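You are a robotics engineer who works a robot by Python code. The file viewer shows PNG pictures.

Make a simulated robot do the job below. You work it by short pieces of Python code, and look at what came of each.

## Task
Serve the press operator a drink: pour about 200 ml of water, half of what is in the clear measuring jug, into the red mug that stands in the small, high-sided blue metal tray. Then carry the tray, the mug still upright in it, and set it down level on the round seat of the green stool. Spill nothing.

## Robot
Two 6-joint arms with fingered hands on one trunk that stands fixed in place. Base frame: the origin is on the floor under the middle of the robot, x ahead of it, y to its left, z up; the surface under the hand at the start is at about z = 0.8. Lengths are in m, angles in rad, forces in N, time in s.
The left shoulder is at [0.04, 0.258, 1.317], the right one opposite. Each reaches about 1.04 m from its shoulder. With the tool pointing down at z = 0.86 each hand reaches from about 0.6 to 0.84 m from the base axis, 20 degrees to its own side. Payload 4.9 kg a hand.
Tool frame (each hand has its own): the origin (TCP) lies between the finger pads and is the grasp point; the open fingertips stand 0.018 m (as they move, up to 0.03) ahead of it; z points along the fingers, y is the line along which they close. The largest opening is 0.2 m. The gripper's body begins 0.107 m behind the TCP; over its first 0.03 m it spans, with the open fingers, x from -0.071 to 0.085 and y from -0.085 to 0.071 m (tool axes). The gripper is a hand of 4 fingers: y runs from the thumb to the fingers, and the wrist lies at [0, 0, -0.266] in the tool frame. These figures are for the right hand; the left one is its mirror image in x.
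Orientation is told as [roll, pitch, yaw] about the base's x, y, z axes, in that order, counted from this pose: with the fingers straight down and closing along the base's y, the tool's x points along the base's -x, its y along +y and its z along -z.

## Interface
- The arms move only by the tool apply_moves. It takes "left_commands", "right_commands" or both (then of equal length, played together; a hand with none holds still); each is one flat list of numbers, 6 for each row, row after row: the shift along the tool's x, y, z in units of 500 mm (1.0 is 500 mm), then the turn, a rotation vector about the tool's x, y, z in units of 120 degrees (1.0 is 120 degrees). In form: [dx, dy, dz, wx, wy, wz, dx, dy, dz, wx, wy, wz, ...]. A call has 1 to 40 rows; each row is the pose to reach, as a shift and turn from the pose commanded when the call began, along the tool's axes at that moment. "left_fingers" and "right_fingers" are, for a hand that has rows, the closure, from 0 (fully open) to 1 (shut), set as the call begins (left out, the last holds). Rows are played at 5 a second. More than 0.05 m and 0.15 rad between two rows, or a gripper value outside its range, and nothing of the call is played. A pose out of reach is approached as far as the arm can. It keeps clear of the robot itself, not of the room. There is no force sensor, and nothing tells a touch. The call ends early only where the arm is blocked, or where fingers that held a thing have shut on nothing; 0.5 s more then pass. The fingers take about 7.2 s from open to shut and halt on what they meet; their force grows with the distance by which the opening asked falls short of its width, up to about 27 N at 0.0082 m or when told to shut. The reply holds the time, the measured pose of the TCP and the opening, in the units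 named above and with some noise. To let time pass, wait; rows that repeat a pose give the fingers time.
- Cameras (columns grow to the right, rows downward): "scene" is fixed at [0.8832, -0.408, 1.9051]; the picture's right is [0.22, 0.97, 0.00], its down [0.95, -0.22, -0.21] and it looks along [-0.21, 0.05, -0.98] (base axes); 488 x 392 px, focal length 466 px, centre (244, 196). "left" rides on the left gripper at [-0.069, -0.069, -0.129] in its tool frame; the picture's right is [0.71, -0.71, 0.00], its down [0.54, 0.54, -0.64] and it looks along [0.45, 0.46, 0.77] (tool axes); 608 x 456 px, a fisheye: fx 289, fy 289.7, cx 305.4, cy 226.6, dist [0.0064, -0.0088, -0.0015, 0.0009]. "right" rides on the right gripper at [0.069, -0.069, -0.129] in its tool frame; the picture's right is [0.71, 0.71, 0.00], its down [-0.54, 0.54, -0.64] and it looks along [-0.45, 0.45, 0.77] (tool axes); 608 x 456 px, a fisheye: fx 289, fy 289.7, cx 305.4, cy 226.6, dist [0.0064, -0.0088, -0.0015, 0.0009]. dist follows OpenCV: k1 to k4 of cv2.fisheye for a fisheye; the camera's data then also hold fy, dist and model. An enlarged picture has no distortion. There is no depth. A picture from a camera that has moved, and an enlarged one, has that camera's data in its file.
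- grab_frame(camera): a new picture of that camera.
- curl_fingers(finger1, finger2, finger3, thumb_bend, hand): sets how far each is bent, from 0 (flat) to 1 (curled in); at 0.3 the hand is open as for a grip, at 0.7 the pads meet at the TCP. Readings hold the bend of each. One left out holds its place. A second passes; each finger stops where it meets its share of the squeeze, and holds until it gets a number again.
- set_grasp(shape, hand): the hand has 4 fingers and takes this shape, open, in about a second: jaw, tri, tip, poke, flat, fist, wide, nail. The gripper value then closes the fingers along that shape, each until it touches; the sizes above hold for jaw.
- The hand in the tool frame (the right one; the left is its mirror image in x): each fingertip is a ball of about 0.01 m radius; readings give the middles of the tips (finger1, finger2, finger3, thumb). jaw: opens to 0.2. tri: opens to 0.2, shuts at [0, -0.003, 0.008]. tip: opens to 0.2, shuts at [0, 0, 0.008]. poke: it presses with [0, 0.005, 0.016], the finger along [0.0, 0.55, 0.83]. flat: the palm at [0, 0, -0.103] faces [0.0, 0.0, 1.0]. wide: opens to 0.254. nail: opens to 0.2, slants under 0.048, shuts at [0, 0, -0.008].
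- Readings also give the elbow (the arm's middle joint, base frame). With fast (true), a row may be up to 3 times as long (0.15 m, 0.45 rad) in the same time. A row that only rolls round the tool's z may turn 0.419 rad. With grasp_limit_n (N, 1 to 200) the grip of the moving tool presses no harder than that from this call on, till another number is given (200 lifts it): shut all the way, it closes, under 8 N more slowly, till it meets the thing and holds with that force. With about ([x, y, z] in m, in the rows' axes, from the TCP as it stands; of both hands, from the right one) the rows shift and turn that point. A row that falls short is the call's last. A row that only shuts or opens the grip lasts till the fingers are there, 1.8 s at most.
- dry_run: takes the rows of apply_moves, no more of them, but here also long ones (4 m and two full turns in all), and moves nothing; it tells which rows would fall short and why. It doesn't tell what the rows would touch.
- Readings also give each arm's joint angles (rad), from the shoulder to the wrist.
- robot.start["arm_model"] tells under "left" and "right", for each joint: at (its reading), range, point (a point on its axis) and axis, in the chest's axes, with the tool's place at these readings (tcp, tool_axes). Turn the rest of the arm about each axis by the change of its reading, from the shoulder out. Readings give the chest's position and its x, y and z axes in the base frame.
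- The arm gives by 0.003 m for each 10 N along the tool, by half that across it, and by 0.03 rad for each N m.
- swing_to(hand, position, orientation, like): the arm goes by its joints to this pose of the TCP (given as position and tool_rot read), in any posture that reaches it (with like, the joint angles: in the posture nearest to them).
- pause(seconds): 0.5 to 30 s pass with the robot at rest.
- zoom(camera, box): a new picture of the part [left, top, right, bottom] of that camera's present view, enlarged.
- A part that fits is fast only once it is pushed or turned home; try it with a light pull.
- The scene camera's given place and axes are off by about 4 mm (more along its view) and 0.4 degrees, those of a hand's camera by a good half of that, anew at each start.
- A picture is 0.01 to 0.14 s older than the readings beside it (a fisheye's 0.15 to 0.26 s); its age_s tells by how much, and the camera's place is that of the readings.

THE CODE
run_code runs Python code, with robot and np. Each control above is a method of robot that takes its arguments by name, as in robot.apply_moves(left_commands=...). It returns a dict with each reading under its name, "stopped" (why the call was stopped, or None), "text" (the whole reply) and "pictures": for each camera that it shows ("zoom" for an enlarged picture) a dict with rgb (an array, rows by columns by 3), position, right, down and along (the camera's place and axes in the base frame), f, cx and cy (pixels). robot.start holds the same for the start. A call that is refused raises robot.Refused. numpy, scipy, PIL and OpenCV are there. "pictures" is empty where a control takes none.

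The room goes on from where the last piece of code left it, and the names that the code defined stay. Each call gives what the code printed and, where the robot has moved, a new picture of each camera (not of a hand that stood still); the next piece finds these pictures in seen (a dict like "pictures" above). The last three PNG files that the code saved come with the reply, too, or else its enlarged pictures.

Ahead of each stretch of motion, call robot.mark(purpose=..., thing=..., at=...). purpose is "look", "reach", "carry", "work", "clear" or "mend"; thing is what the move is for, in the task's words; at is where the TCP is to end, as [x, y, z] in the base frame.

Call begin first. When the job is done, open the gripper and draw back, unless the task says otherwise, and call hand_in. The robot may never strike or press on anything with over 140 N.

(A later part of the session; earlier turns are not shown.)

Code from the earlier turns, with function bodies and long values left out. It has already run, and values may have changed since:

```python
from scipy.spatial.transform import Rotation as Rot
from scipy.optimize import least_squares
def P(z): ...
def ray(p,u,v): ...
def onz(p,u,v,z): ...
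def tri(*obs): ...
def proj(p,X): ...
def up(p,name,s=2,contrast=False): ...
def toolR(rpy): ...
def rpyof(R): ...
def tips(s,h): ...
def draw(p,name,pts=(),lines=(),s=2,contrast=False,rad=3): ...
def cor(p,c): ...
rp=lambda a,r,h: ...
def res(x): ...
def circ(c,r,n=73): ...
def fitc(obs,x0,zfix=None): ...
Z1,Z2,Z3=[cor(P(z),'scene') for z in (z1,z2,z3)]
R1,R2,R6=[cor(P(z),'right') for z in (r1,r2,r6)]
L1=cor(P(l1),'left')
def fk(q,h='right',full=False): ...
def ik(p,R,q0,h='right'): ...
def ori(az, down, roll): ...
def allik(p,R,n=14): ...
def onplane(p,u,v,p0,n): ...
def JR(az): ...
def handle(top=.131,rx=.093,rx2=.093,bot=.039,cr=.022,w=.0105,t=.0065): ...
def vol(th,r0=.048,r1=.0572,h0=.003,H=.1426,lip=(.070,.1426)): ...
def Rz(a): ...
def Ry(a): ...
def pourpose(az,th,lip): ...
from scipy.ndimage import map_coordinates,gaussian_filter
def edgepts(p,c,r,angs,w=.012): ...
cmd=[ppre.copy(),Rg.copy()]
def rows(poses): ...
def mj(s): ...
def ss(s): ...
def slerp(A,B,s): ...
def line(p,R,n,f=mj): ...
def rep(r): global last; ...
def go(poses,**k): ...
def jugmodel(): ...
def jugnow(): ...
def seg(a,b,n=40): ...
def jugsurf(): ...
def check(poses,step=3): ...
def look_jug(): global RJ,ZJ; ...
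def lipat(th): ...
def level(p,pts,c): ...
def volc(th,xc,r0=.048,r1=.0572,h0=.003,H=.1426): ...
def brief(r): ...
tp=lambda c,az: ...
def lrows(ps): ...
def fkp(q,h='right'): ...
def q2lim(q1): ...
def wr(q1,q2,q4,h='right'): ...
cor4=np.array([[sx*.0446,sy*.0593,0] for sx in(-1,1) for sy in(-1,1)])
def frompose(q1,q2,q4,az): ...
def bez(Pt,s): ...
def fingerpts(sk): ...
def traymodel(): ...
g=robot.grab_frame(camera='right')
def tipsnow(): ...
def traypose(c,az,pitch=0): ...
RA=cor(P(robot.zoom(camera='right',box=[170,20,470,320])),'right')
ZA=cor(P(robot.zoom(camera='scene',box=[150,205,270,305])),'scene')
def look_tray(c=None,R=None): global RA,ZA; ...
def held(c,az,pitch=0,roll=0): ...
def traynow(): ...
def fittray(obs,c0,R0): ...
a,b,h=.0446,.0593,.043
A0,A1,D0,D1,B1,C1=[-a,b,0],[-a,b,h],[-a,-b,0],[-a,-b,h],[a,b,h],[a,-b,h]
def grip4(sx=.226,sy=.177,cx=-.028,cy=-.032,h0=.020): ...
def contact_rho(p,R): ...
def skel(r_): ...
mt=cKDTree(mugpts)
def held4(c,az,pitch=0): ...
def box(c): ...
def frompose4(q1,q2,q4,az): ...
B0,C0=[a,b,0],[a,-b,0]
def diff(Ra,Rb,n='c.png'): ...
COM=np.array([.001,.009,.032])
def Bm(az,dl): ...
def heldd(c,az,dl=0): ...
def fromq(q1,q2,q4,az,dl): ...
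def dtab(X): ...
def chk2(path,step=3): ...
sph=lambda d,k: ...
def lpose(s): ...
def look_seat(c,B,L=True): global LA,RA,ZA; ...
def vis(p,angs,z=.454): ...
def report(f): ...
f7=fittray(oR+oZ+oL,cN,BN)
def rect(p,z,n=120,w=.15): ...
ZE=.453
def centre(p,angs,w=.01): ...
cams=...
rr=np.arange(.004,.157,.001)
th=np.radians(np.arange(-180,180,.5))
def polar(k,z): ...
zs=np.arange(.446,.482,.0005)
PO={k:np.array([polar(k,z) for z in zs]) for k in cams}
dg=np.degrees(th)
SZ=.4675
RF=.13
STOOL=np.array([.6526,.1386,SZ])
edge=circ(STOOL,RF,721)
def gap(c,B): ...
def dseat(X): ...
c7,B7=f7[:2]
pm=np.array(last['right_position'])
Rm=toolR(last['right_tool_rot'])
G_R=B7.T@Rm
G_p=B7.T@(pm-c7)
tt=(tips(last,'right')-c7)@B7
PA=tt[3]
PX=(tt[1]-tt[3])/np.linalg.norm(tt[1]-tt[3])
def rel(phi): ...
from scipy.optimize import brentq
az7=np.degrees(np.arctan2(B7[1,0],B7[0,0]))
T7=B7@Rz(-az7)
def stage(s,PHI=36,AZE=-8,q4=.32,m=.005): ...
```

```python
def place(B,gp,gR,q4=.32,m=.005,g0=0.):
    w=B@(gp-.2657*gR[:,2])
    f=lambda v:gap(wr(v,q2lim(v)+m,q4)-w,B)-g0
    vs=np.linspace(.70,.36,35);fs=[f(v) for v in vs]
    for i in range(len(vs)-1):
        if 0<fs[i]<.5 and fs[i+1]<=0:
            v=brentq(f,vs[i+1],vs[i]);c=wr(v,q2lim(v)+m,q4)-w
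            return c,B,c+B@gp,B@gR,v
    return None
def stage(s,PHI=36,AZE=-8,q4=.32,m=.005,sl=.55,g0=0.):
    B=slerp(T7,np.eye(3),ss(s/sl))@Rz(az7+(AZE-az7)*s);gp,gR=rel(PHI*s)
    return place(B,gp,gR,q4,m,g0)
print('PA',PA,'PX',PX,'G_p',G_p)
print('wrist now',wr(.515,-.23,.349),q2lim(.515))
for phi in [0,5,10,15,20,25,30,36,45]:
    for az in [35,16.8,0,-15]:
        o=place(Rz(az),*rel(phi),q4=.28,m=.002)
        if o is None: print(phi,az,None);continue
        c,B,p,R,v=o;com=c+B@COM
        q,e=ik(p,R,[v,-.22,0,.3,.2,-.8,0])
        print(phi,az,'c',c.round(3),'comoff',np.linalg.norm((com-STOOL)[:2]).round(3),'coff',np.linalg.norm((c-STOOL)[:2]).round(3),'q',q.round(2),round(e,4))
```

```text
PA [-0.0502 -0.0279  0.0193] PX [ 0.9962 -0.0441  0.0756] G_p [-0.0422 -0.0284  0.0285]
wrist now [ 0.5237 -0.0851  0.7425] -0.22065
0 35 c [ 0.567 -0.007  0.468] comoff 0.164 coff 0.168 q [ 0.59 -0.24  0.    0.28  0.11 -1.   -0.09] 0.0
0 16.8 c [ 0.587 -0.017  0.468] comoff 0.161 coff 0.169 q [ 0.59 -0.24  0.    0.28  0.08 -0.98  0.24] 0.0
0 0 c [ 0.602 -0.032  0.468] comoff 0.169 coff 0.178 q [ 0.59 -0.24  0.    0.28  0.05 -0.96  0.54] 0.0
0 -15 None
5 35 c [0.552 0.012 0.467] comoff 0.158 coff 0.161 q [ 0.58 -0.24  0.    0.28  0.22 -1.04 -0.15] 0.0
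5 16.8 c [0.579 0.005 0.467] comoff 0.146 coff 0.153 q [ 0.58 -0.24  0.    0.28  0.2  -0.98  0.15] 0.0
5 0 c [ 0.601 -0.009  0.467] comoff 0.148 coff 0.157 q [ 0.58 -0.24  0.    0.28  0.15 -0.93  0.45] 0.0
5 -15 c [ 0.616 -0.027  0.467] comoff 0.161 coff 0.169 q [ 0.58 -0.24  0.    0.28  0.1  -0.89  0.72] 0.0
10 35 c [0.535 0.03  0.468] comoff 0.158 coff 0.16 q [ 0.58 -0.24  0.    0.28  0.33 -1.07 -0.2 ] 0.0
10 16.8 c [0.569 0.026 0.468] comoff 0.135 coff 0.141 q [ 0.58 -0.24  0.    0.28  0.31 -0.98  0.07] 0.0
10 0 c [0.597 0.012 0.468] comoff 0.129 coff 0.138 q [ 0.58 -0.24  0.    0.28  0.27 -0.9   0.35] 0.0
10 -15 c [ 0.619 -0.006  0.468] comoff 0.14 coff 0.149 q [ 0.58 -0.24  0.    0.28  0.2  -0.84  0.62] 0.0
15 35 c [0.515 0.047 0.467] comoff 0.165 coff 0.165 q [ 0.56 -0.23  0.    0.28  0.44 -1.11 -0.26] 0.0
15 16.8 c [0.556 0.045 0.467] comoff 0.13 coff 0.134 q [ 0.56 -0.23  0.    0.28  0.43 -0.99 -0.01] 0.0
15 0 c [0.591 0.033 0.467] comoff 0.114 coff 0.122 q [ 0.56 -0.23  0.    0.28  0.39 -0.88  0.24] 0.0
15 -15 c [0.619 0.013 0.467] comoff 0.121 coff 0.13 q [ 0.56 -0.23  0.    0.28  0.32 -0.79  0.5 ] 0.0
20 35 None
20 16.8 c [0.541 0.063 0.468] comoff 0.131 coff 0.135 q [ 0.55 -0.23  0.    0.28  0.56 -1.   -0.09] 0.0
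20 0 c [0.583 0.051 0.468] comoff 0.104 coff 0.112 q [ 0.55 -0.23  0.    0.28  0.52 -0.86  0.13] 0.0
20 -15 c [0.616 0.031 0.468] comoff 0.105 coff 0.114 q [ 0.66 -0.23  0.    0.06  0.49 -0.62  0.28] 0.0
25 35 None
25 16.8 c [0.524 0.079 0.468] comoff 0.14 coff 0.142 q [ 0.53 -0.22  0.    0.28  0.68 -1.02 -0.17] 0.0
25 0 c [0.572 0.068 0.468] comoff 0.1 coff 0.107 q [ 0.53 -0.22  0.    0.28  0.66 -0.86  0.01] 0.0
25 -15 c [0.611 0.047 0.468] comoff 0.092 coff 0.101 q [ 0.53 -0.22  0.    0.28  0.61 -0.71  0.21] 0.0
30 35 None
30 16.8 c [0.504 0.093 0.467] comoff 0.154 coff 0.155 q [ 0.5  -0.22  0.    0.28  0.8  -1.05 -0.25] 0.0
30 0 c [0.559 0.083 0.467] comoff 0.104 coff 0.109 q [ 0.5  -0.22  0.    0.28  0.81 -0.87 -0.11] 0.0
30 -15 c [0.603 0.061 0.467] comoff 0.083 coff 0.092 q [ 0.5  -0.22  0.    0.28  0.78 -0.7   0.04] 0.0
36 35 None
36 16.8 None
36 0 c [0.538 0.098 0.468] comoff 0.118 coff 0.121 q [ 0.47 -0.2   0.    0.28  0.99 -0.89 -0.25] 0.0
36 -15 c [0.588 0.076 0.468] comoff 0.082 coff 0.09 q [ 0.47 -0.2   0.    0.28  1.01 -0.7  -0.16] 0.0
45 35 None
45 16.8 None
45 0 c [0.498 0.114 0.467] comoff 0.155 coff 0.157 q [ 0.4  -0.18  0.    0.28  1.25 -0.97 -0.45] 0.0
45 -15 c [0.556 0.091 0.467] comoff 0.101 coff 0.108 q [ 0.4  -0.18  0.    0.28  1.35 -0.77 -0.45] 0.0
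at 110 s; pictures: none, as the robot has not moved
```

```python
FP=fingerpts([skel(.125),skel(.094),skel(.08),skel(.01)])
def clear(c,B,p,R,FP=FP):
    X=p+FP@R.T;Xt=(X-c)@B;dm=mt.query(Xt)[0].reshape(4,18).min(1);ds=dseat(X).reshape(4,18).min(1)
    return dm.round(3),ds.round(3)
print('pm',pm,'cmd',cmd[0],'gap now',gap(c7,B7))
for s in np.linspace(0,1,11):
    o=stage(s,PHI=32,AZE=-18,q4=.34-.06*s,m=.002,sl=.6,g0=.0015)
    c,B,p,R,v=o;com=c+B@COM
    print(round(s,2),'c',c.round(4),'tilt',np.degrees(np.arccos(B[2,2])).round(1),'comoff',np.linalg.norm((com-STOOL)[:2]).round(3),'p',p.round(4),'q1',round(v,3),*clear(c,B,p,R))
```

```text
pm [ 0.5605 -0.0267  0.485 ] cmd [ 0.5543 -0.0261  0.4814] gap now -0.0007461649004044625
0.0 c [0.5992 0.01   0.4679] tilt 10.4 comoff 0.138 p [ 0.5649 -0.0332  0.4868] q1 0.524 [0.023 0.024 0.066 0.036] [0.041 0.034 0.094 0.045]
0.1 c [0.5973 0.0196 0.4691] tilt 9.6 comoff 0.129 p [ 0.5609 -0.0218  0.4887] q1 0.527 [0.023 0.028 0.067 0.036] [0.05  0.032 0.085 0.039]
0.2 c [0.595  0.0251 0.4695] tilt 7.7 comoff 0.124 p [ 0.5568 -0.014   0.4909] q1 0.532 [0.023 0.031 0.069 0.036] [0.057 0.031 0.081 0.038]
0.3 c [0.5933 0.0283 0.4695] tilt 5.2 comoff 0.12 p [ 0.5534 -0.0081  0.4932] q1 0.538 [0.022 0.032 0.07  0.036] [0.062 0.03  0.078 0.038]
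0.4 c [0.5926 0.0309 0.4693] tilt 2.7 comoff 0.117 p [ 0.5513 -0.0026  0.4952] q1 0.543 [0.022 0.032 0.071 0.036] [0.067 0.029 0.076 0.038]
0.5 c [0.5934 0.0347 0.4691] tilt 0.8 comoff 0.112 p [0.5506 0.004  0.4966] q1 0.545 [0.022 0.032 0.072 0.036] [0.072 0.029 0.071 0.037]
0.6 c [0.5957 0.041  0.469 ] tilt 0.0 comoff 0.104 p [0.5513 0.0129 0.4969] q1 0.541 [0.023 0.032 0.073 0.036] [0.078 0.028 0.063 0.034]
0.7 c [0.5987 0.0485 0.469 ] tilt 0.0 comoff 0.096 p [0.5527 0.0227 0.4967] q1 0.532 [0.023 0.032 0.075 0.036] [0.084 0.029 0.053 0.03 ]
0.8 c [0.602  0.0545 0.469 ] tilt 0.0 comoff 0.089 p [0.5544 0.0311 0.4965] q1 0.521 [0.024 0.032 0.075 0.036] [0.09  0.029 0.044 0.027]
0.9 c [0.6054 0.0589 0.469 ] tilt 0.0 comoff 0.084 p [0.5563 0.038  0.4963] q1 0.509 [0.025 0.032 0.076 0.036] [0.095 0.029 0.036 0.024]
1.0 c [0.6085 0.0614 0.469 ] tilt 0.0 comoff 0.08 p [0.5581 0.0432 0.4961] q1 0.496 [0.025 0.032 0.077 0.036] [0.101 0.029 0.03  0.022]
at 110 s; pictures: none, as the robot has not moved
```

```python
qn,e=ik(pm,Rm,last['right_joint angles']);print(qn,e,qn[1]-q2lim(qn[0]))
qn2,e=ik(cmd[0],cmd[1],last['right_joint angles']);print(qn2,e,qn2[1]-q2lim(qn2[0]))
for m in [.002,-.003,-.008]:
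    W=[stage(s,PHI=32,AZE=-18,q4=.34-.06*s,m=m,sl=.6,g0=.0015)[2:4] for s in np.linspace(0,1,21)]
    print(m,W[0][0],brief(robot.dry_run(right_commands=rows(W))))
```

```text
[ 0.5173 -0.2304  0.      0.3414  0.2209 -0.8185  0.0258] 2.476781078348009e-09 -0.009043325136268043
[ 0.569  -0.2334  0.      0.2399  0.1968 -0.787   0.0328] 1.1399606003805804e-10 0.0040157307404810605
0.002 [ 0.5649 -0.0332  0.4868] ['every row is in reach']
-0.003 [ 0.5643 -0.0296  0.4872] ['every row is in reach']
-0.008 [ 0.5635 -0.026   0.4877] ['every row is in reach']
at 110 s; pictures: scene
```

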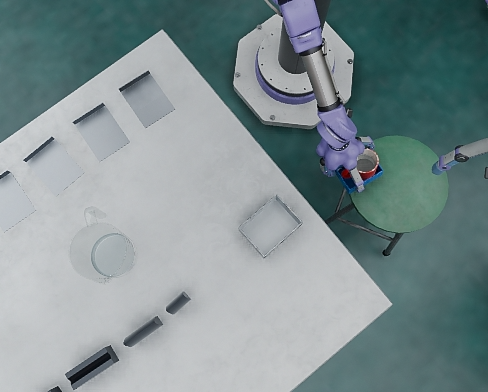

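```python
for m in [-.011,-.015,-.025]:
    W=[stage(s,PHI=32,AZE=-18,q4=.34-.06*s,m=m,sl=.6,g0=.0015)[2:4] for s in np.linspace(0,1,21)]
    print(m,W[0][0],brief(robot.dry_run(right_commands=rows(W))))
print(wr(.569,-.2334,.24),wr(.5173,-.2304,.3414))
```

```text
-0.011 [ 0.5631 -0.0239  0.488 ] ['every row is in reach']
-0.015 [ 0.5625 -0.0211  0.4883] ['every row is in reach']
-0.025 [ 0.5609 -0.014   0.4892] ['every row is in reach']
[ 0.5227 -0.0805  0.7395] [ 0.5228 -0.0847  0.7415]
at 110 s; pictures: scene
```

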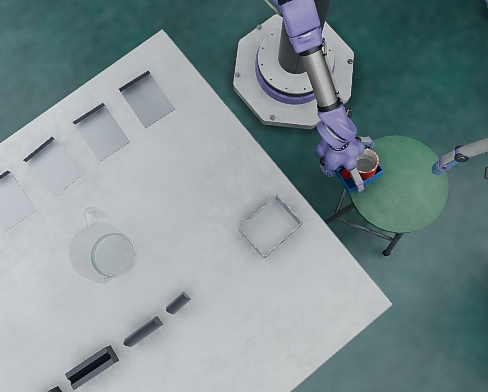

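```python
for m in [-.035,-.05,-.08,-.12]:
    W=[stage(s,PHI=32,AZE=-18,q4=.34-.06*s,m=m,sl=.6,g0=.0015)[2:4] for s in np.linspace(0,1,21)]
    print(m,W[0][0],brief(robot.dry_run(right_commands=rows(W))))
for q1 in [.5,.55,.6]:
    W=[fk([q1,q2,0,.34,.22,-.82,.03],'right') for q2 in np.arange(-.23,-.33,-.005)]
    print(q1,brief(robot.dry_run(right_commands=rows(W))))
```

```text
-0.035 [ 0.5592 -0.007   0.4901] ['every row is in reach']
-0.05 [0.5564 0.0035 0.4914] ["right hand would fall short: row 8, 9, 10, 11, 12, 13, 14, 15, 16, 17, 18, 19, 20, 21 (row 8: the arm would meet the robot's body; short by 0.005 m and 0.052 rad; no clear posture reaches the last pose from here)"]
-0.08 [0.5501 0.024  0.4939] ["right hand would fall short: row 1, 2, 3, 4, 5, 6, 7, 8, 9, 10, 11, 12, 13, 14, 15, 16, 17, 18, 19, 20, 21 (row 1: the arm would meet the robot's body; short by 0.019 m and 0.017 rad; no clear posture reaches the last pose from here)"]
-0.12 [0.5402 0.0506 0.4968] ["right hand would fall short: row 1, 2, 3, 4, 5, 6, 7, 8, 9, 10, 11, 12, 13, 14, 15, 16, 17, 18, 19, 20, 21 (row 1: the arm would meet the robot's body; short by 0.048 m and 0.017 rad; no clear posture reaches the last pose from here)"]
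0.5 ["right hand would fall short: row 11, 12, 13, 14, 15, 16, 17, 18, 19, 20 (row 11: the arm would meet the robot's body; short by 0.007 m and 0.0 rad; no clear posture reaches the last pose from here)"]
0.55 ["right hand would fall short: row 13, 14, 15, 16, 17, 18, 19, 20 (row 13: the arm would meet the robot's body; short by 0.003 m and 0.0 rad; no clear posture reaches the last pose from here)"]
0.6 ["right hand would fall short: row 16, 17, 18, 19, 20 (row 16: the arm would meet the robot's body; short by 0.004 m and 0.0 rad; no clear posture reaches the last pose from here)"]
at 110 s; pictures: scene
```

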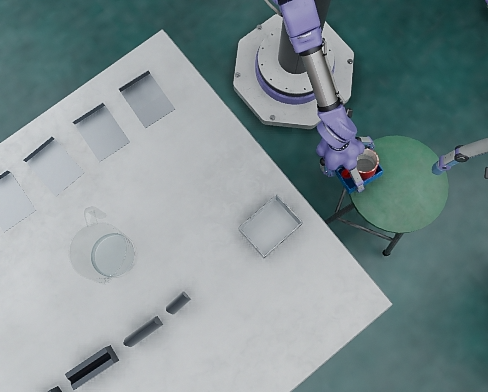

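```python
c,B,p,R,v=stage(0,q4=.341,m=-.009,g0=.0003)
print(p,p-pm)
W=line(p,R,4)
print(brief(robot.dry_run(right_commands=rows(W))))
robot.mark(purpose='mend',thing='blue tray on the stool seat',at=p.tolist())
r=go(W)
look_seat(*traynow())
```

```text
[ 0.5618 -0.0261  0.4863] [0.0013 0.0006 0.0013]
['every row is in reach']
t 111.1 stopped None pos [0.5622, -0.026, 0.4871] err [0.0004 0.0001 0.0008] roterr [ 0.001   0.0003 -0.003 ]
 w 0.0825 [0.35, 0.36, 0.56, 0.7] [[0.0967, 0.001, 0.0096], [-0.0013, 0.0937, 0.0069], [-0.0384, 0.0038, 0.0178], [-0.0001, -0.0086, 0.0087]] q [0.503, -0.232, 0.0, 0.372, 0.223, -0.836, 0.035]
["right joints allow a turn about the tool's z of: [2.967, -2.967]"]
at 111 s; pictures: scene, a.png, b.png, c.png
```

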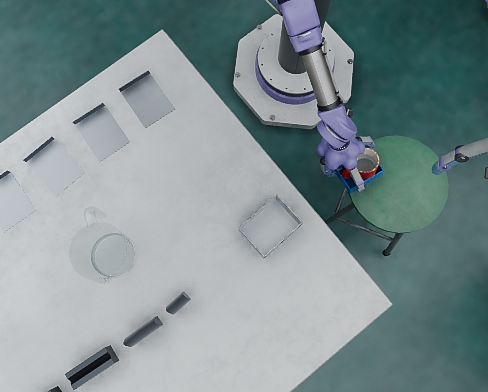

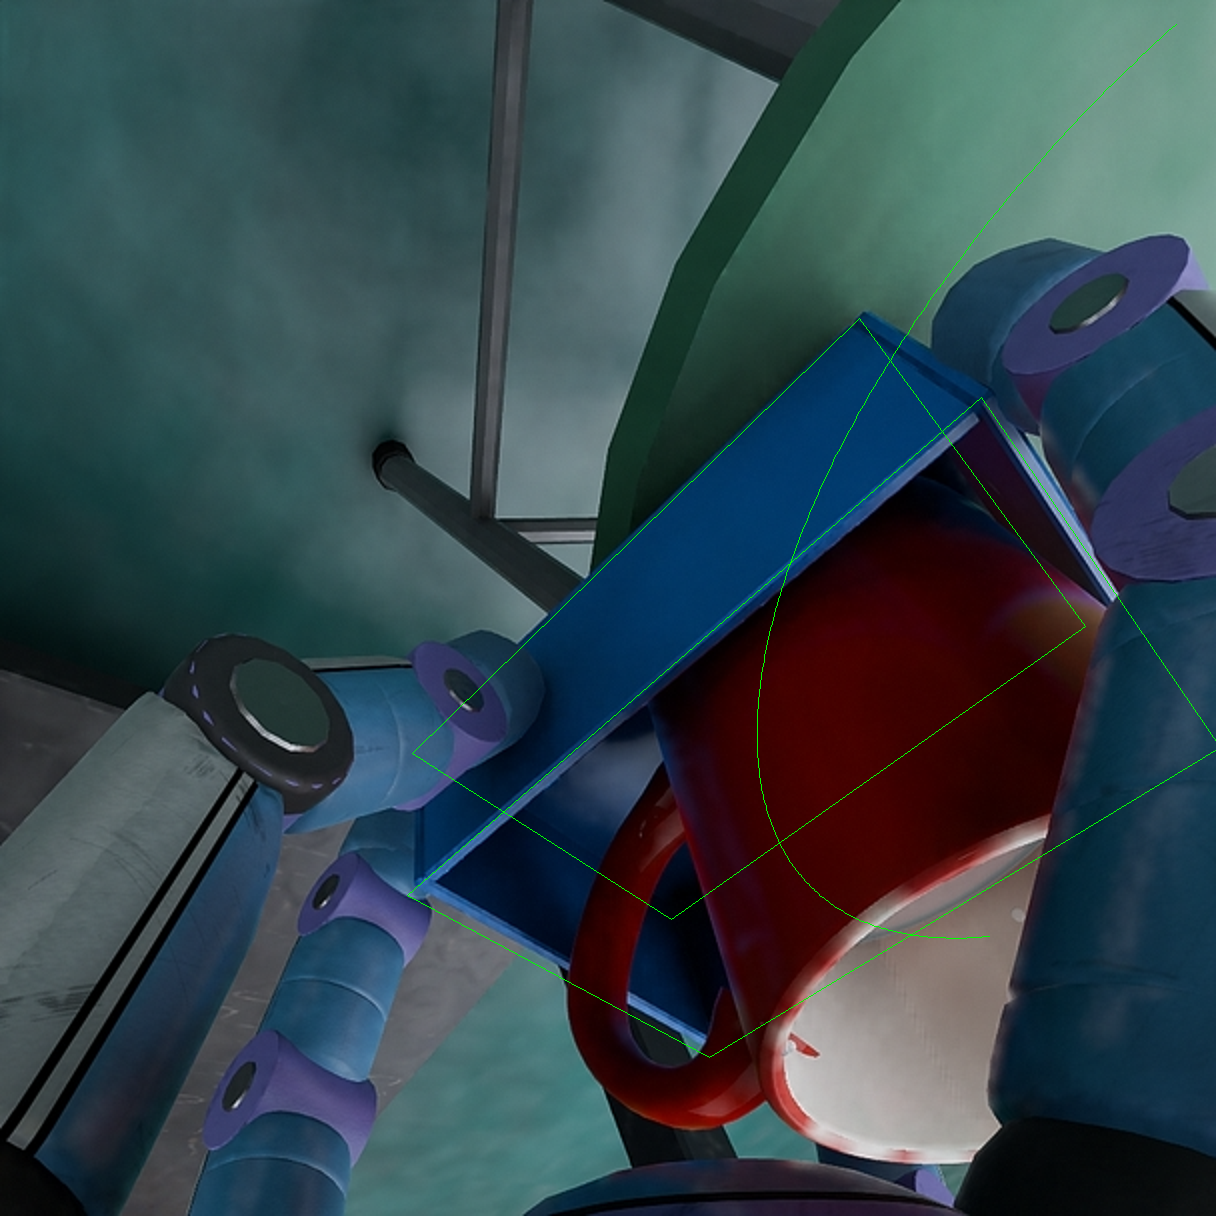

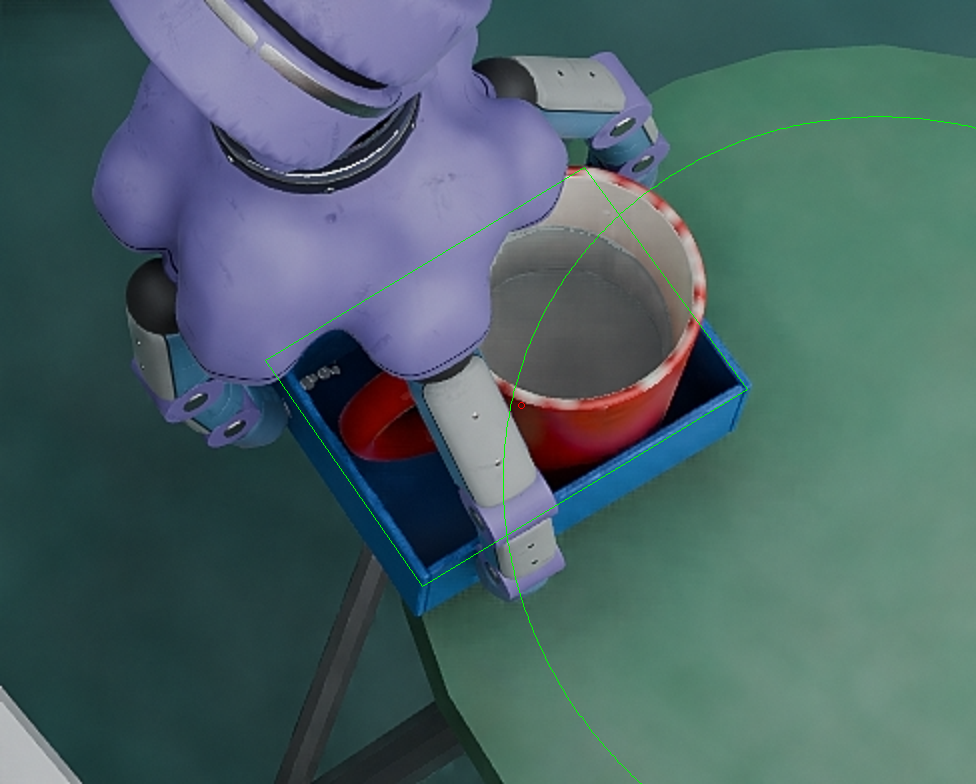

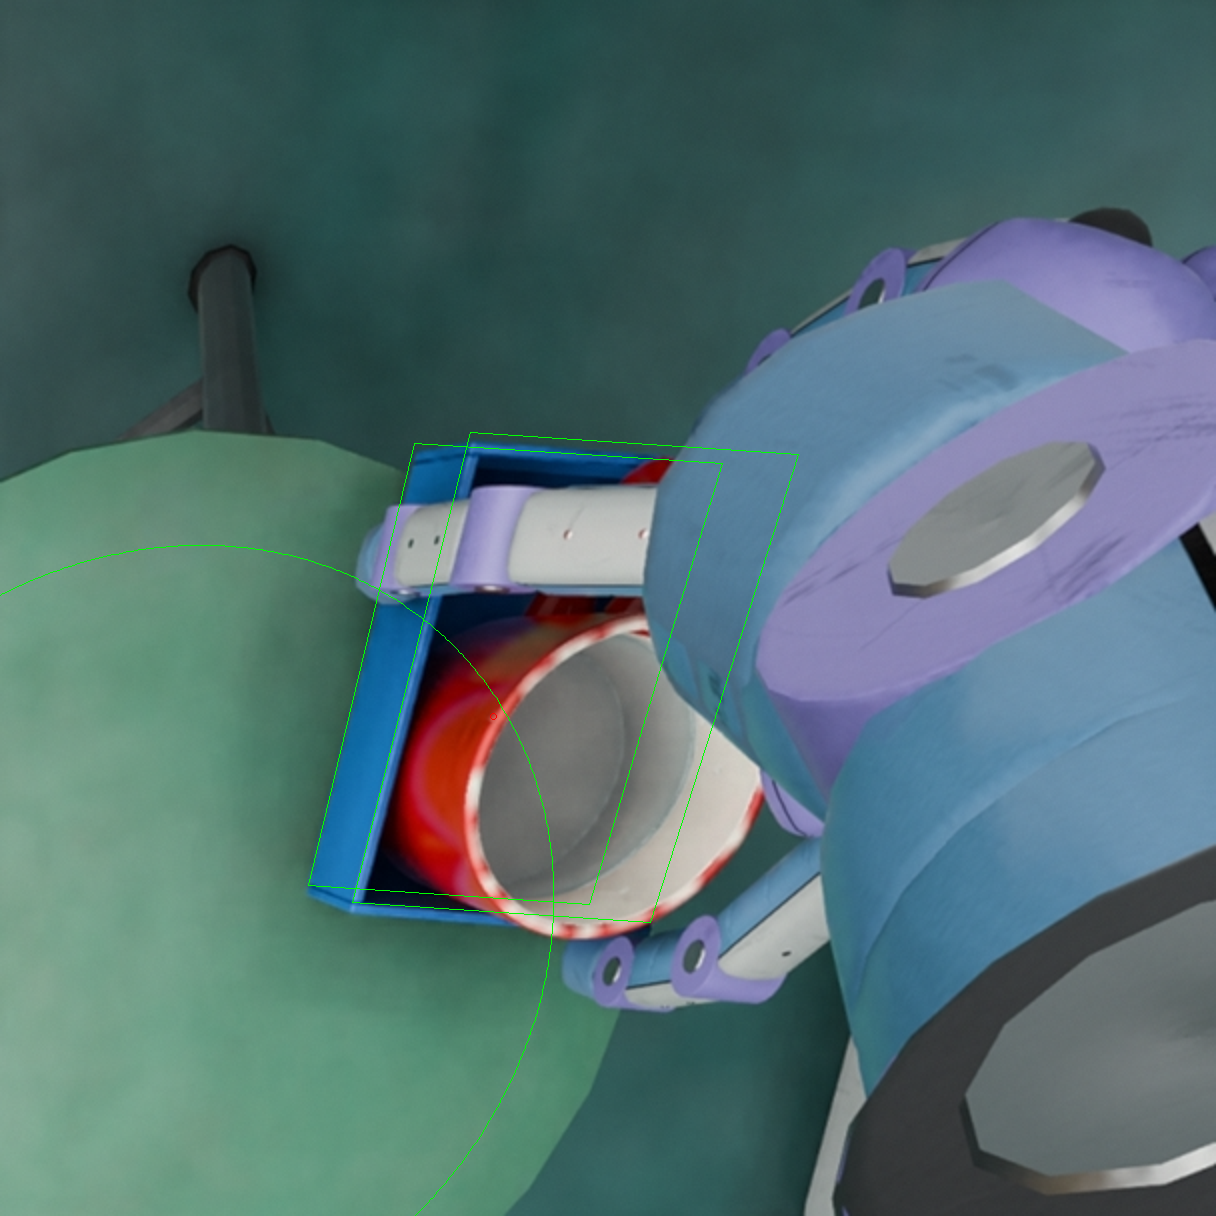

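```python
r=robot.curl_fingers(finger1=.2,finger3=.42,hand='right');rep(r)
look_seat(*traynow())
```

```text
t 112.1 stopped None pos [0.5619, -0.0265, 0.4873] err [ 0.0001 -0.0004  0.001 ] roterr [ 0.0076 -0.0008 -0.0005]
 w 0.1082 [0.22, 0.38, 0.5, 0.69] [[0.1217, 0.0012, 0.0019], [-0.0003, 0.0909, 0.0082], [-0.0571, 0.0022, 0.0171], [0.0001, -0.013, 0.0094]] q [0.501, -0.23, 0.0, 0.377, 0.239, -0.84, 0.023]
at 112 s; pictures: scene, right, a.png, b.png, c.png
```

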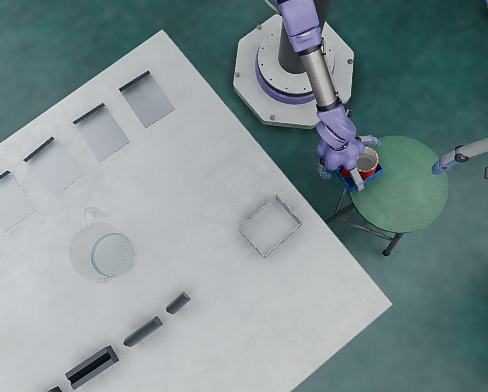

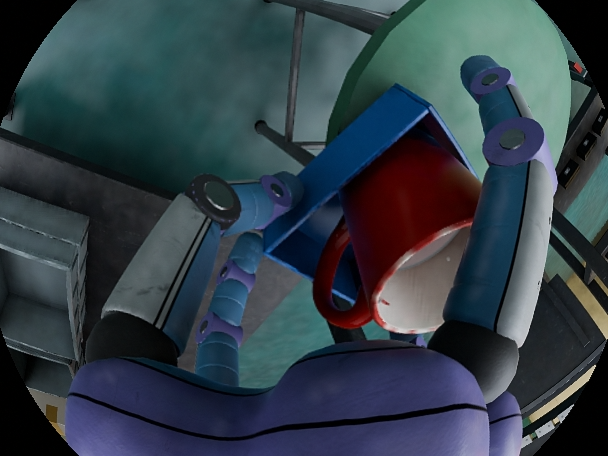

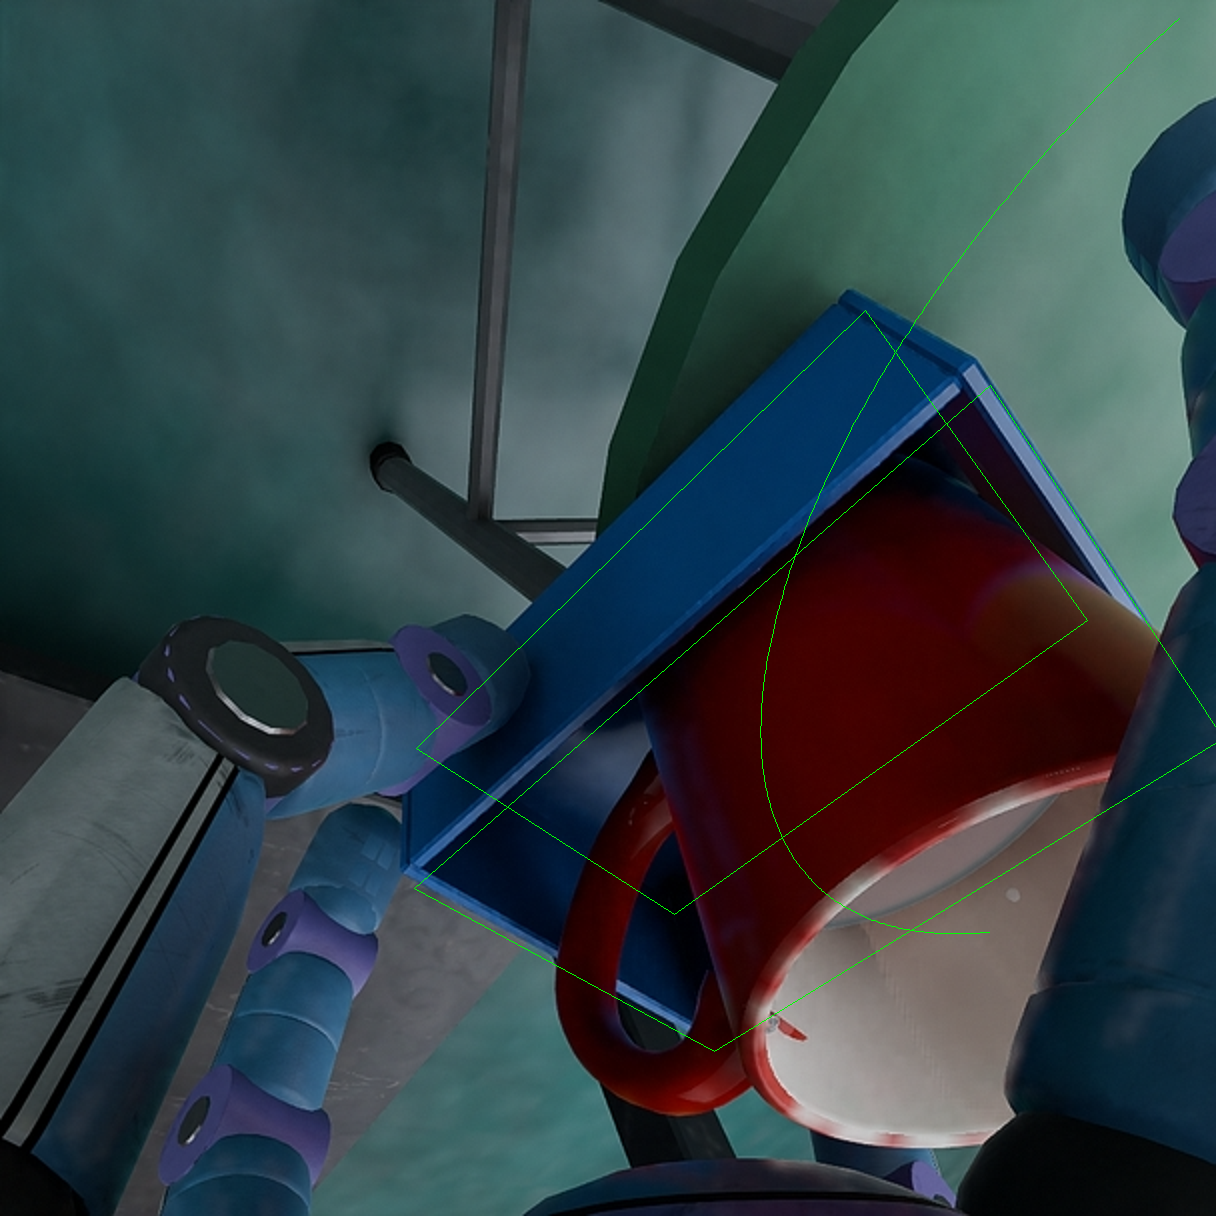

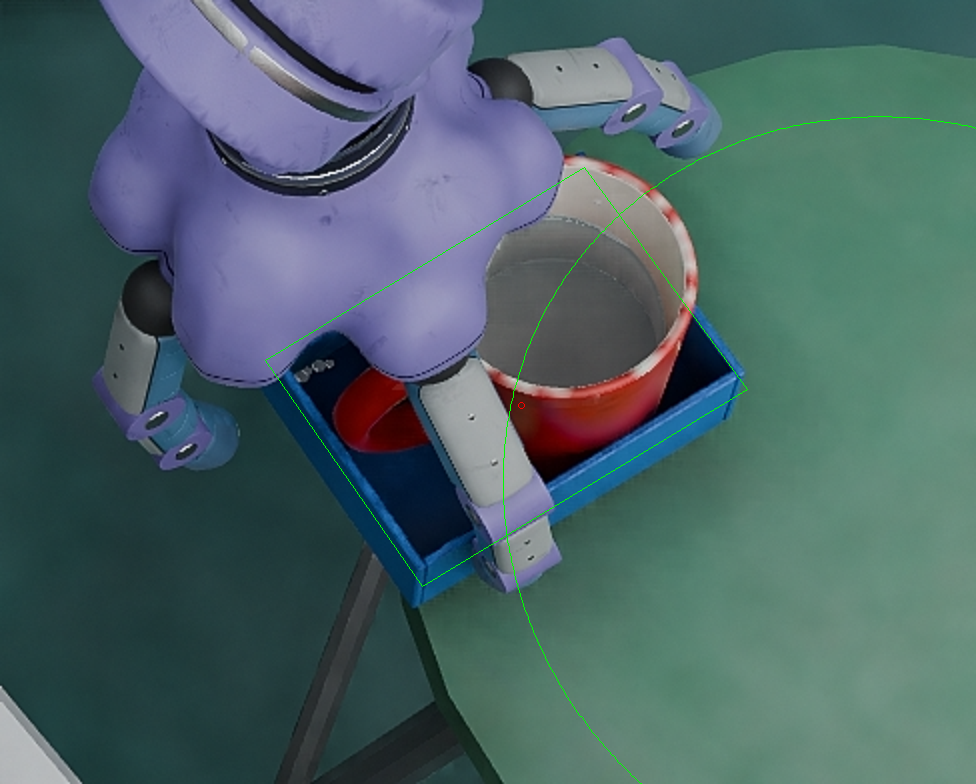

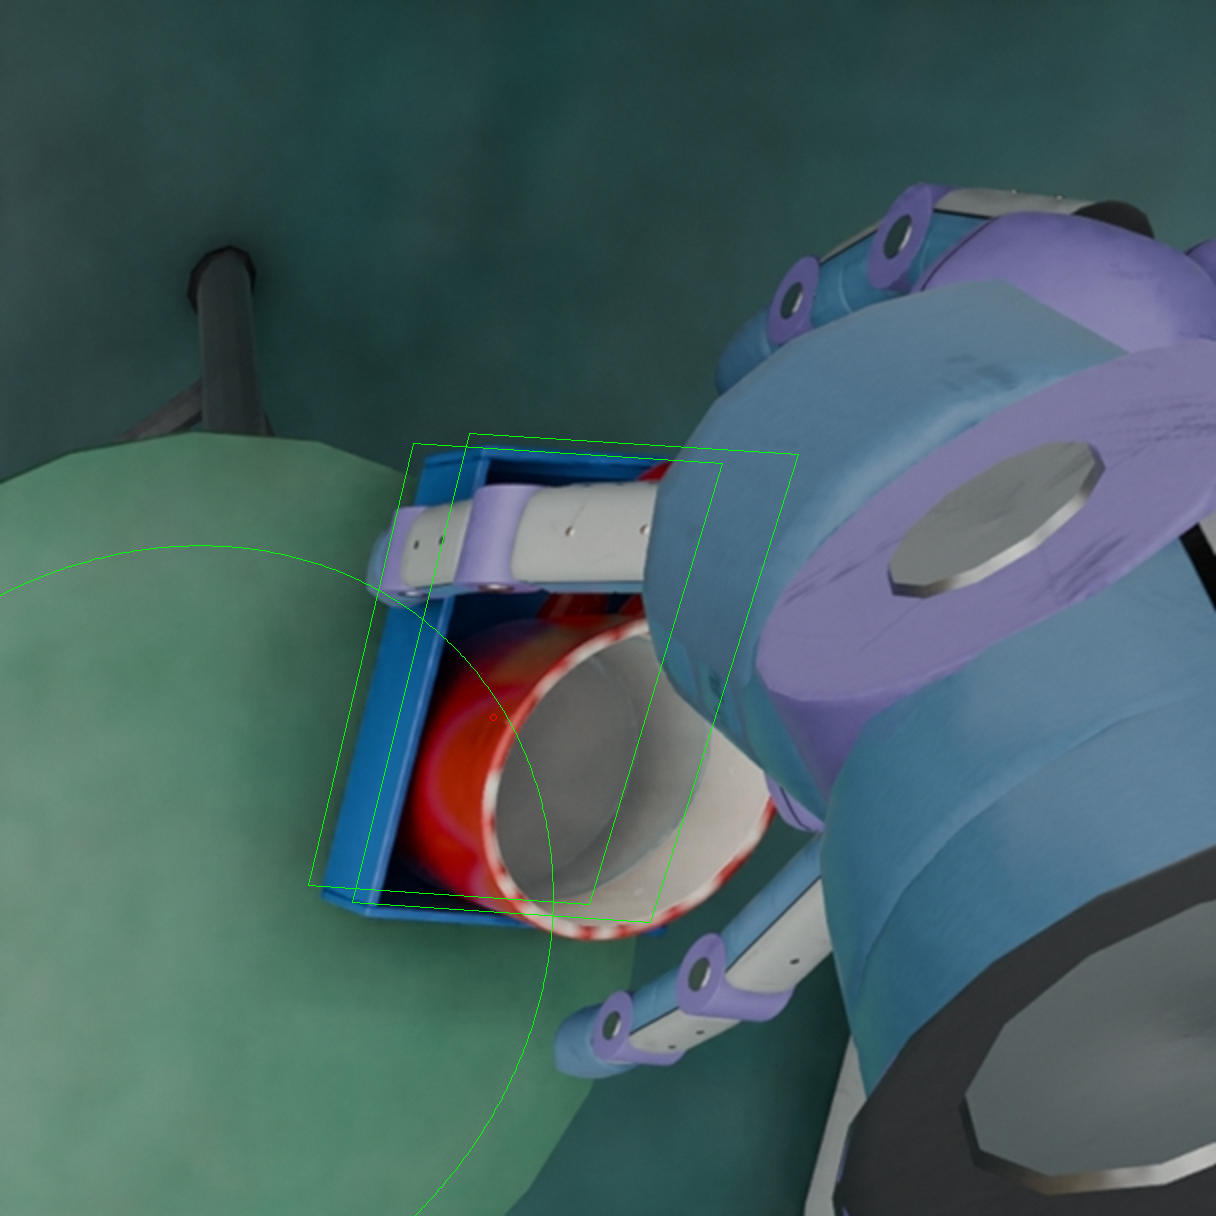

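```python
f8=fittray([(RA,'A0',(848,291)),(RA,'A1',(975,361)),(RA,'D1',(402,869)),(ZA,'B1',(745,373)),(ZA,'C1',(419,577)),(ZA,'C0',(415,607)),(ZA,'B0',(729,418)),(LA,'B0',(323,894)),(LA,'B1',(368,912)),(LA,'C1',(480,447)),(LA,'C0',(426,457))],c7,B7)
report(f8)
g=robot.grab_frame(camera='right');print(g['text'][:600])
```

```text
Traceback (most recent call last):
  File "code83", line 1, in <module>
    f8=fittray([(RA,'A0',(848,291)),(RA,'A1',(975,361)),(RA,'D1',(402,869)),(ZA,'B1',(745,373)),(ZA,'C1',(419,577)),(ZA,'C0',(415,607)),(ZA,'B0',(729,418)),(LA,'B0',(323,894)),(LA,'B1',(368,912)),(LA,'C1',(480,447)),(LA,'C0',(426,457))],c7,B7)
  File "code48", line 5, in fittray
    s=least_squares(f,np.zeros(6),x_scale=.01);return c0+R0@s.x[:3],R0@Rot.from_rotvec(s.x[3:]).as_matrix(),s.x[:3],np.degrees(s.x[3:]),np.abs(s.fun).max()
  File "code48", line 4, in f
    R=R0@Rot.from_rotvec(x[3:]).as_matrix();return np.concatenate([proj(p,c0+R0@x[:3]+R@np.array(X))[0]*2-uv for p,X,uv in obs])
                                                                                      ~^~~~~~~~~~~~
numpy._core._exceptions._UFuncNoLoopError: ufunc 'matmul' did not contain a loop with signature matching types (dtype('float64'), dtype('<U2')) -> None
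at 112 s; pictures: none, as the robot has not moved
```

```python
print(A0,B1,C0,D1)
f8=fittray([(RA,A0,(848,291)),(RA,A1,(975,361)),(RA,D1,(402,869)),(ZA,B1,(745,373)),(ZA,C1,(419,577)),(ZA,C0,(415,607)),(ZA,B0,(729,418)),(LA,B0,(323,894)),(LA,B1,(368,912)),(LA,C1,(480,447)),(LA,C0,(426,457))],c7,B7)
report(f8)
g=robot.grab_frame(camera='right');print(g['text'][:900])
```

```text
[-0.0446, 0.0593, 0] [0.0446, 0.0593, 0.043] [0.0446, -0.0593, 0] [-0.0446, -0.0593, 0.043]
tray [0.592  0.0173 0.4665] tilt 11.0 toward -122.0 az 17.6 res 6.2
 COM [0.5868 0.0209 0.4992] off 0.1349 gap -0.0
 tips [[-0.033   0.0924  0.035 ]
 [ 0.0528 -0.0323  0.0276]
 [-0.037  -0.0853  0.0106]
 [-0.0508 -0.0281  0.0203]]
taken
at 112 s; pictures: none, as the robot has not moved
```

```python
c8,B8=f8[:2]
G_p=B8.T@(cmd[0]-c8);G_R=B8.T@cmd[1]
Tt=(tips(last,'right')-c8)@B8;PA=Tt[3];PX=(Tt[1]-Tt[3])/np.linalg.norm(Tt[1]-Tt[3])
z=B8[:,2];ax=np.cross([0,0,1],z);T7=Rot.from_rotvec(ax/np.linalg.norm(ax)*np.arccos(z[2])).as_matrix()
M_=T7.T@B8;az7=np.degrees(np.arctan2(M_[1,0],M_[0,0]))
ST=lambda s:stage(s,PHI=32,AZE=-18,q4=.341-.05*s,m=-.009,sl=.6,g0=.0015*ss(s/.3))
d0=cmd[0]-ST(0)[2];print('start mismatch',d0)
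n=12;S=[.45*mj(i/n) for i in range(1,n+1)]
W=[(ST(s)[2]+d0*(1-ss(s/.3)),ST(s)[3]) for s in S]
dr=brief(robot.dry_run(right_commands=rows(W)));print(dr)
assert dr==['every row is in reach'] and np.linalg.norm(d0)<.003
robot.mark(purpose='mend',thing='blue tray: level it on the stool seat',at=W[-1][0].tolist())
r=go(W)
c,B=ST(.45)[:2];look_seat(c,B)
```

```text
start mismatch [-0. -0. -0.]
['every row is in reach']
t 114.6 stopped None pos [0.5487, 0.0045, 0.4972] err [ 0.0003 -0.001   0.0002] roterr [ 0.0011 -0.0004  0.0033]
 w 0.108 [0.22, 0.37, 0.49, 0.69] [[0.1217, 0.0012, 0.0019], [-0.0012, 0.0928, 0.0079], [-0.0571, 0.0022, 0.0171], [-0.0008, -0.0107, 0.0078]] q [0.546, -0.237, 0.0, 0.311, 0.396, -0.894, 0.223]
["right joints allow a turn about the tool's z of: [2.793, -3.142]"]
at 115 s; pictures: scene, right, a.png, b.png, c.png
```

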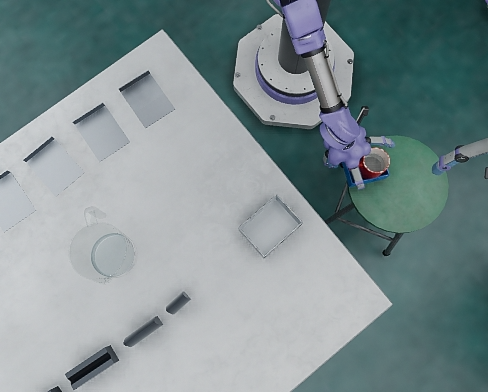

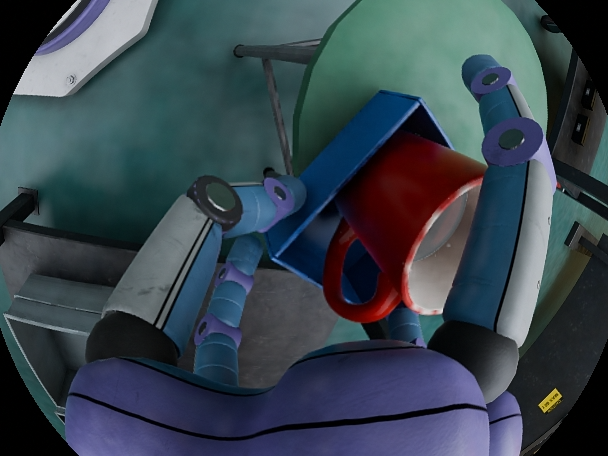

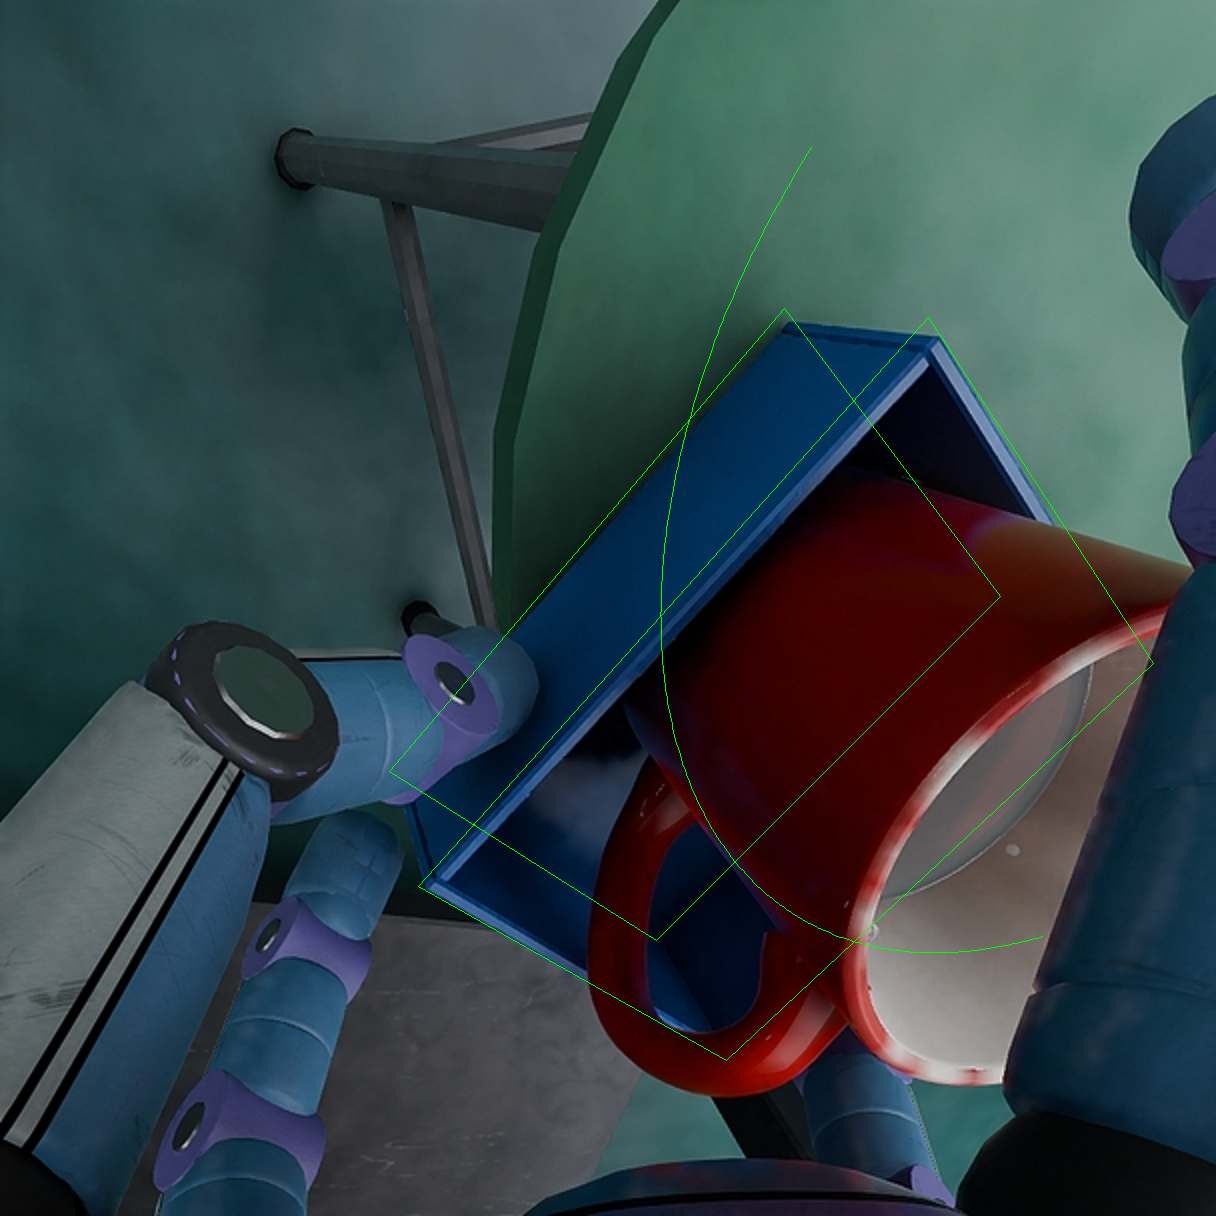

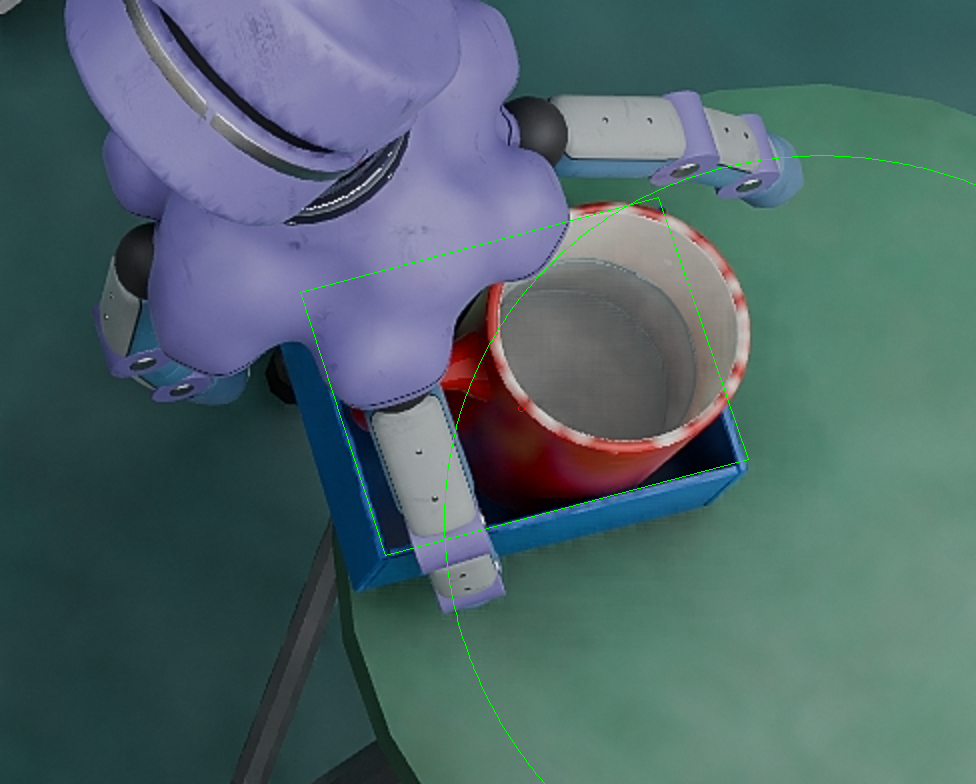

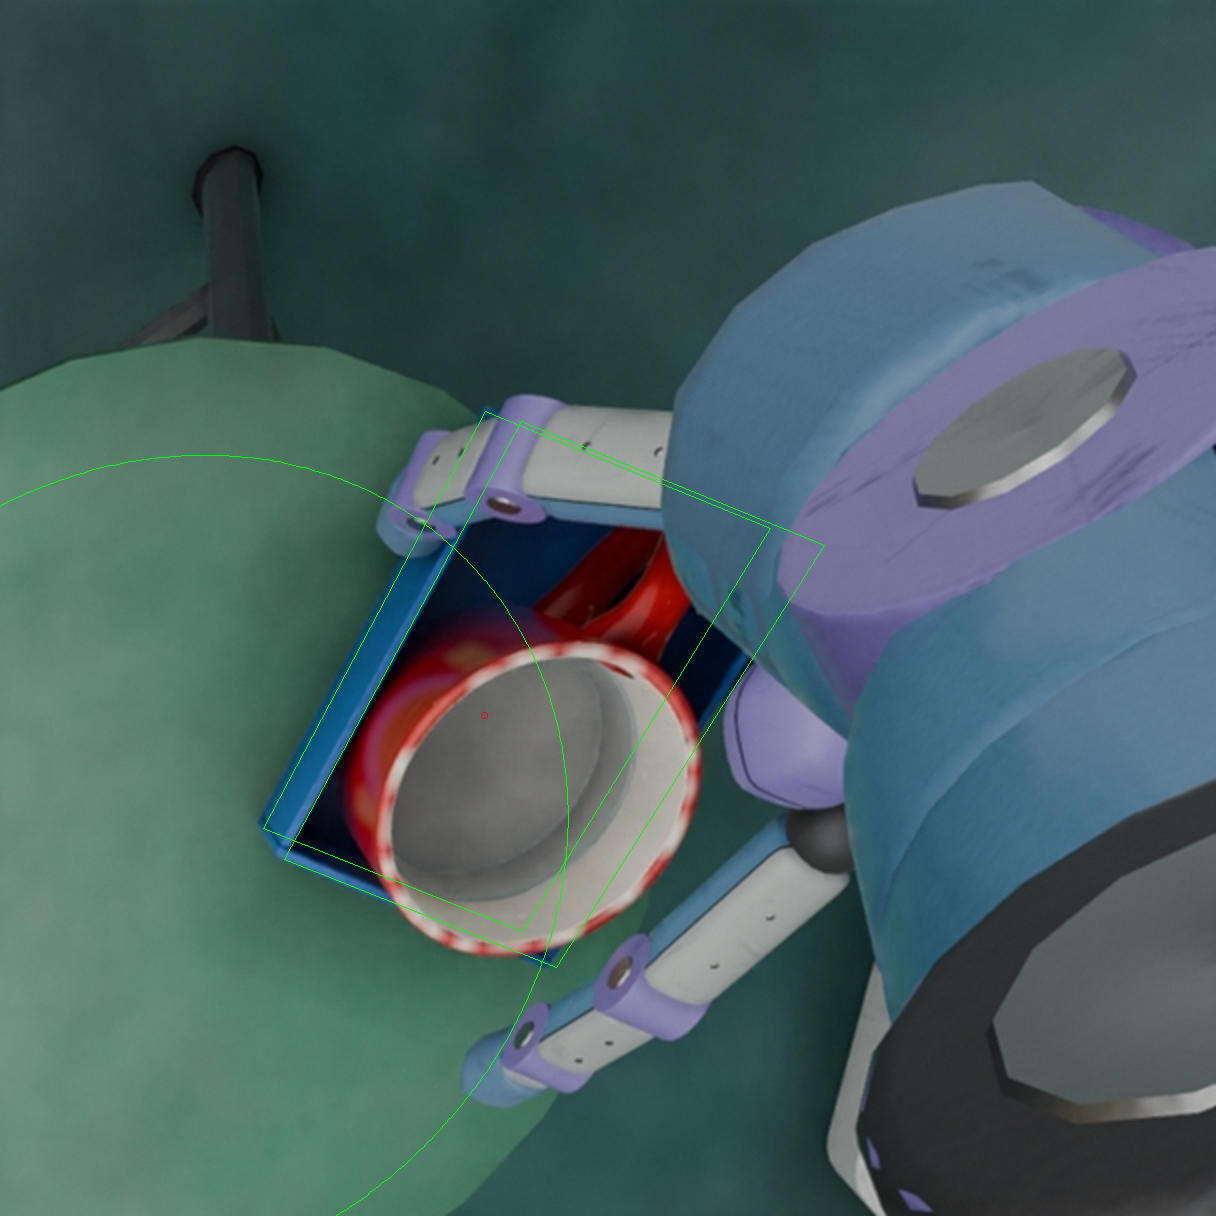

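```python
f9=fittray([(RA,A0,(783,325)),(RA,A1,(938,337)),(RA,D1,(427,886)),(ZA,B1,(746,463)),(ZA,C1,(387,558)),(ZA,C0,(355,590)),(ZA,B0,(706,507)),(LA,B0,(259,822)),(LA,B1,(280,857)),(LA,C0,(487,407))],c,B)
report(f9);print('plan',c)
for q1 in [.45,.5,.55,.6]:
    W=[fk([q1,q2,0,.30,.4,-.85,.2],'right') for q2 in np.arange(-.19,-.33,-.005)]
    print(q1,brief(robot.dry_run(right_commands=rows(W)))[0][:60])
```

```text
tray [0.5884 0.0373 0.4693] tilt 1.2 toward -154.0 az 1.1 res 7.1
 COM [0.5886 0.046  0.5014] off 0.1125 gap 0.0012
 tips [[-0.0386  0.0845  0.0647]
 [ 0.0534 -0.032   0.0262]
 [-0.0364 -0.0809 -0.0047]
 [-0.0499 -0.03    0.0207]]
plan [0.5863 0.0383 0.4693]
0.45 right hand would fall short: row 1, 13, 14, 15, 16, 17, 18, 
0.5 right hand would fall short: row 16, 17, 18, 19, 20, 21, 22,
0.55 right hand would fall short: row 19, 20, 21, 22, 23, 24, 25,
0.6 right hand would fall short: row 22, 23, 24, 25, 26, 27, 28,
at 115 s; pictures: scene
```

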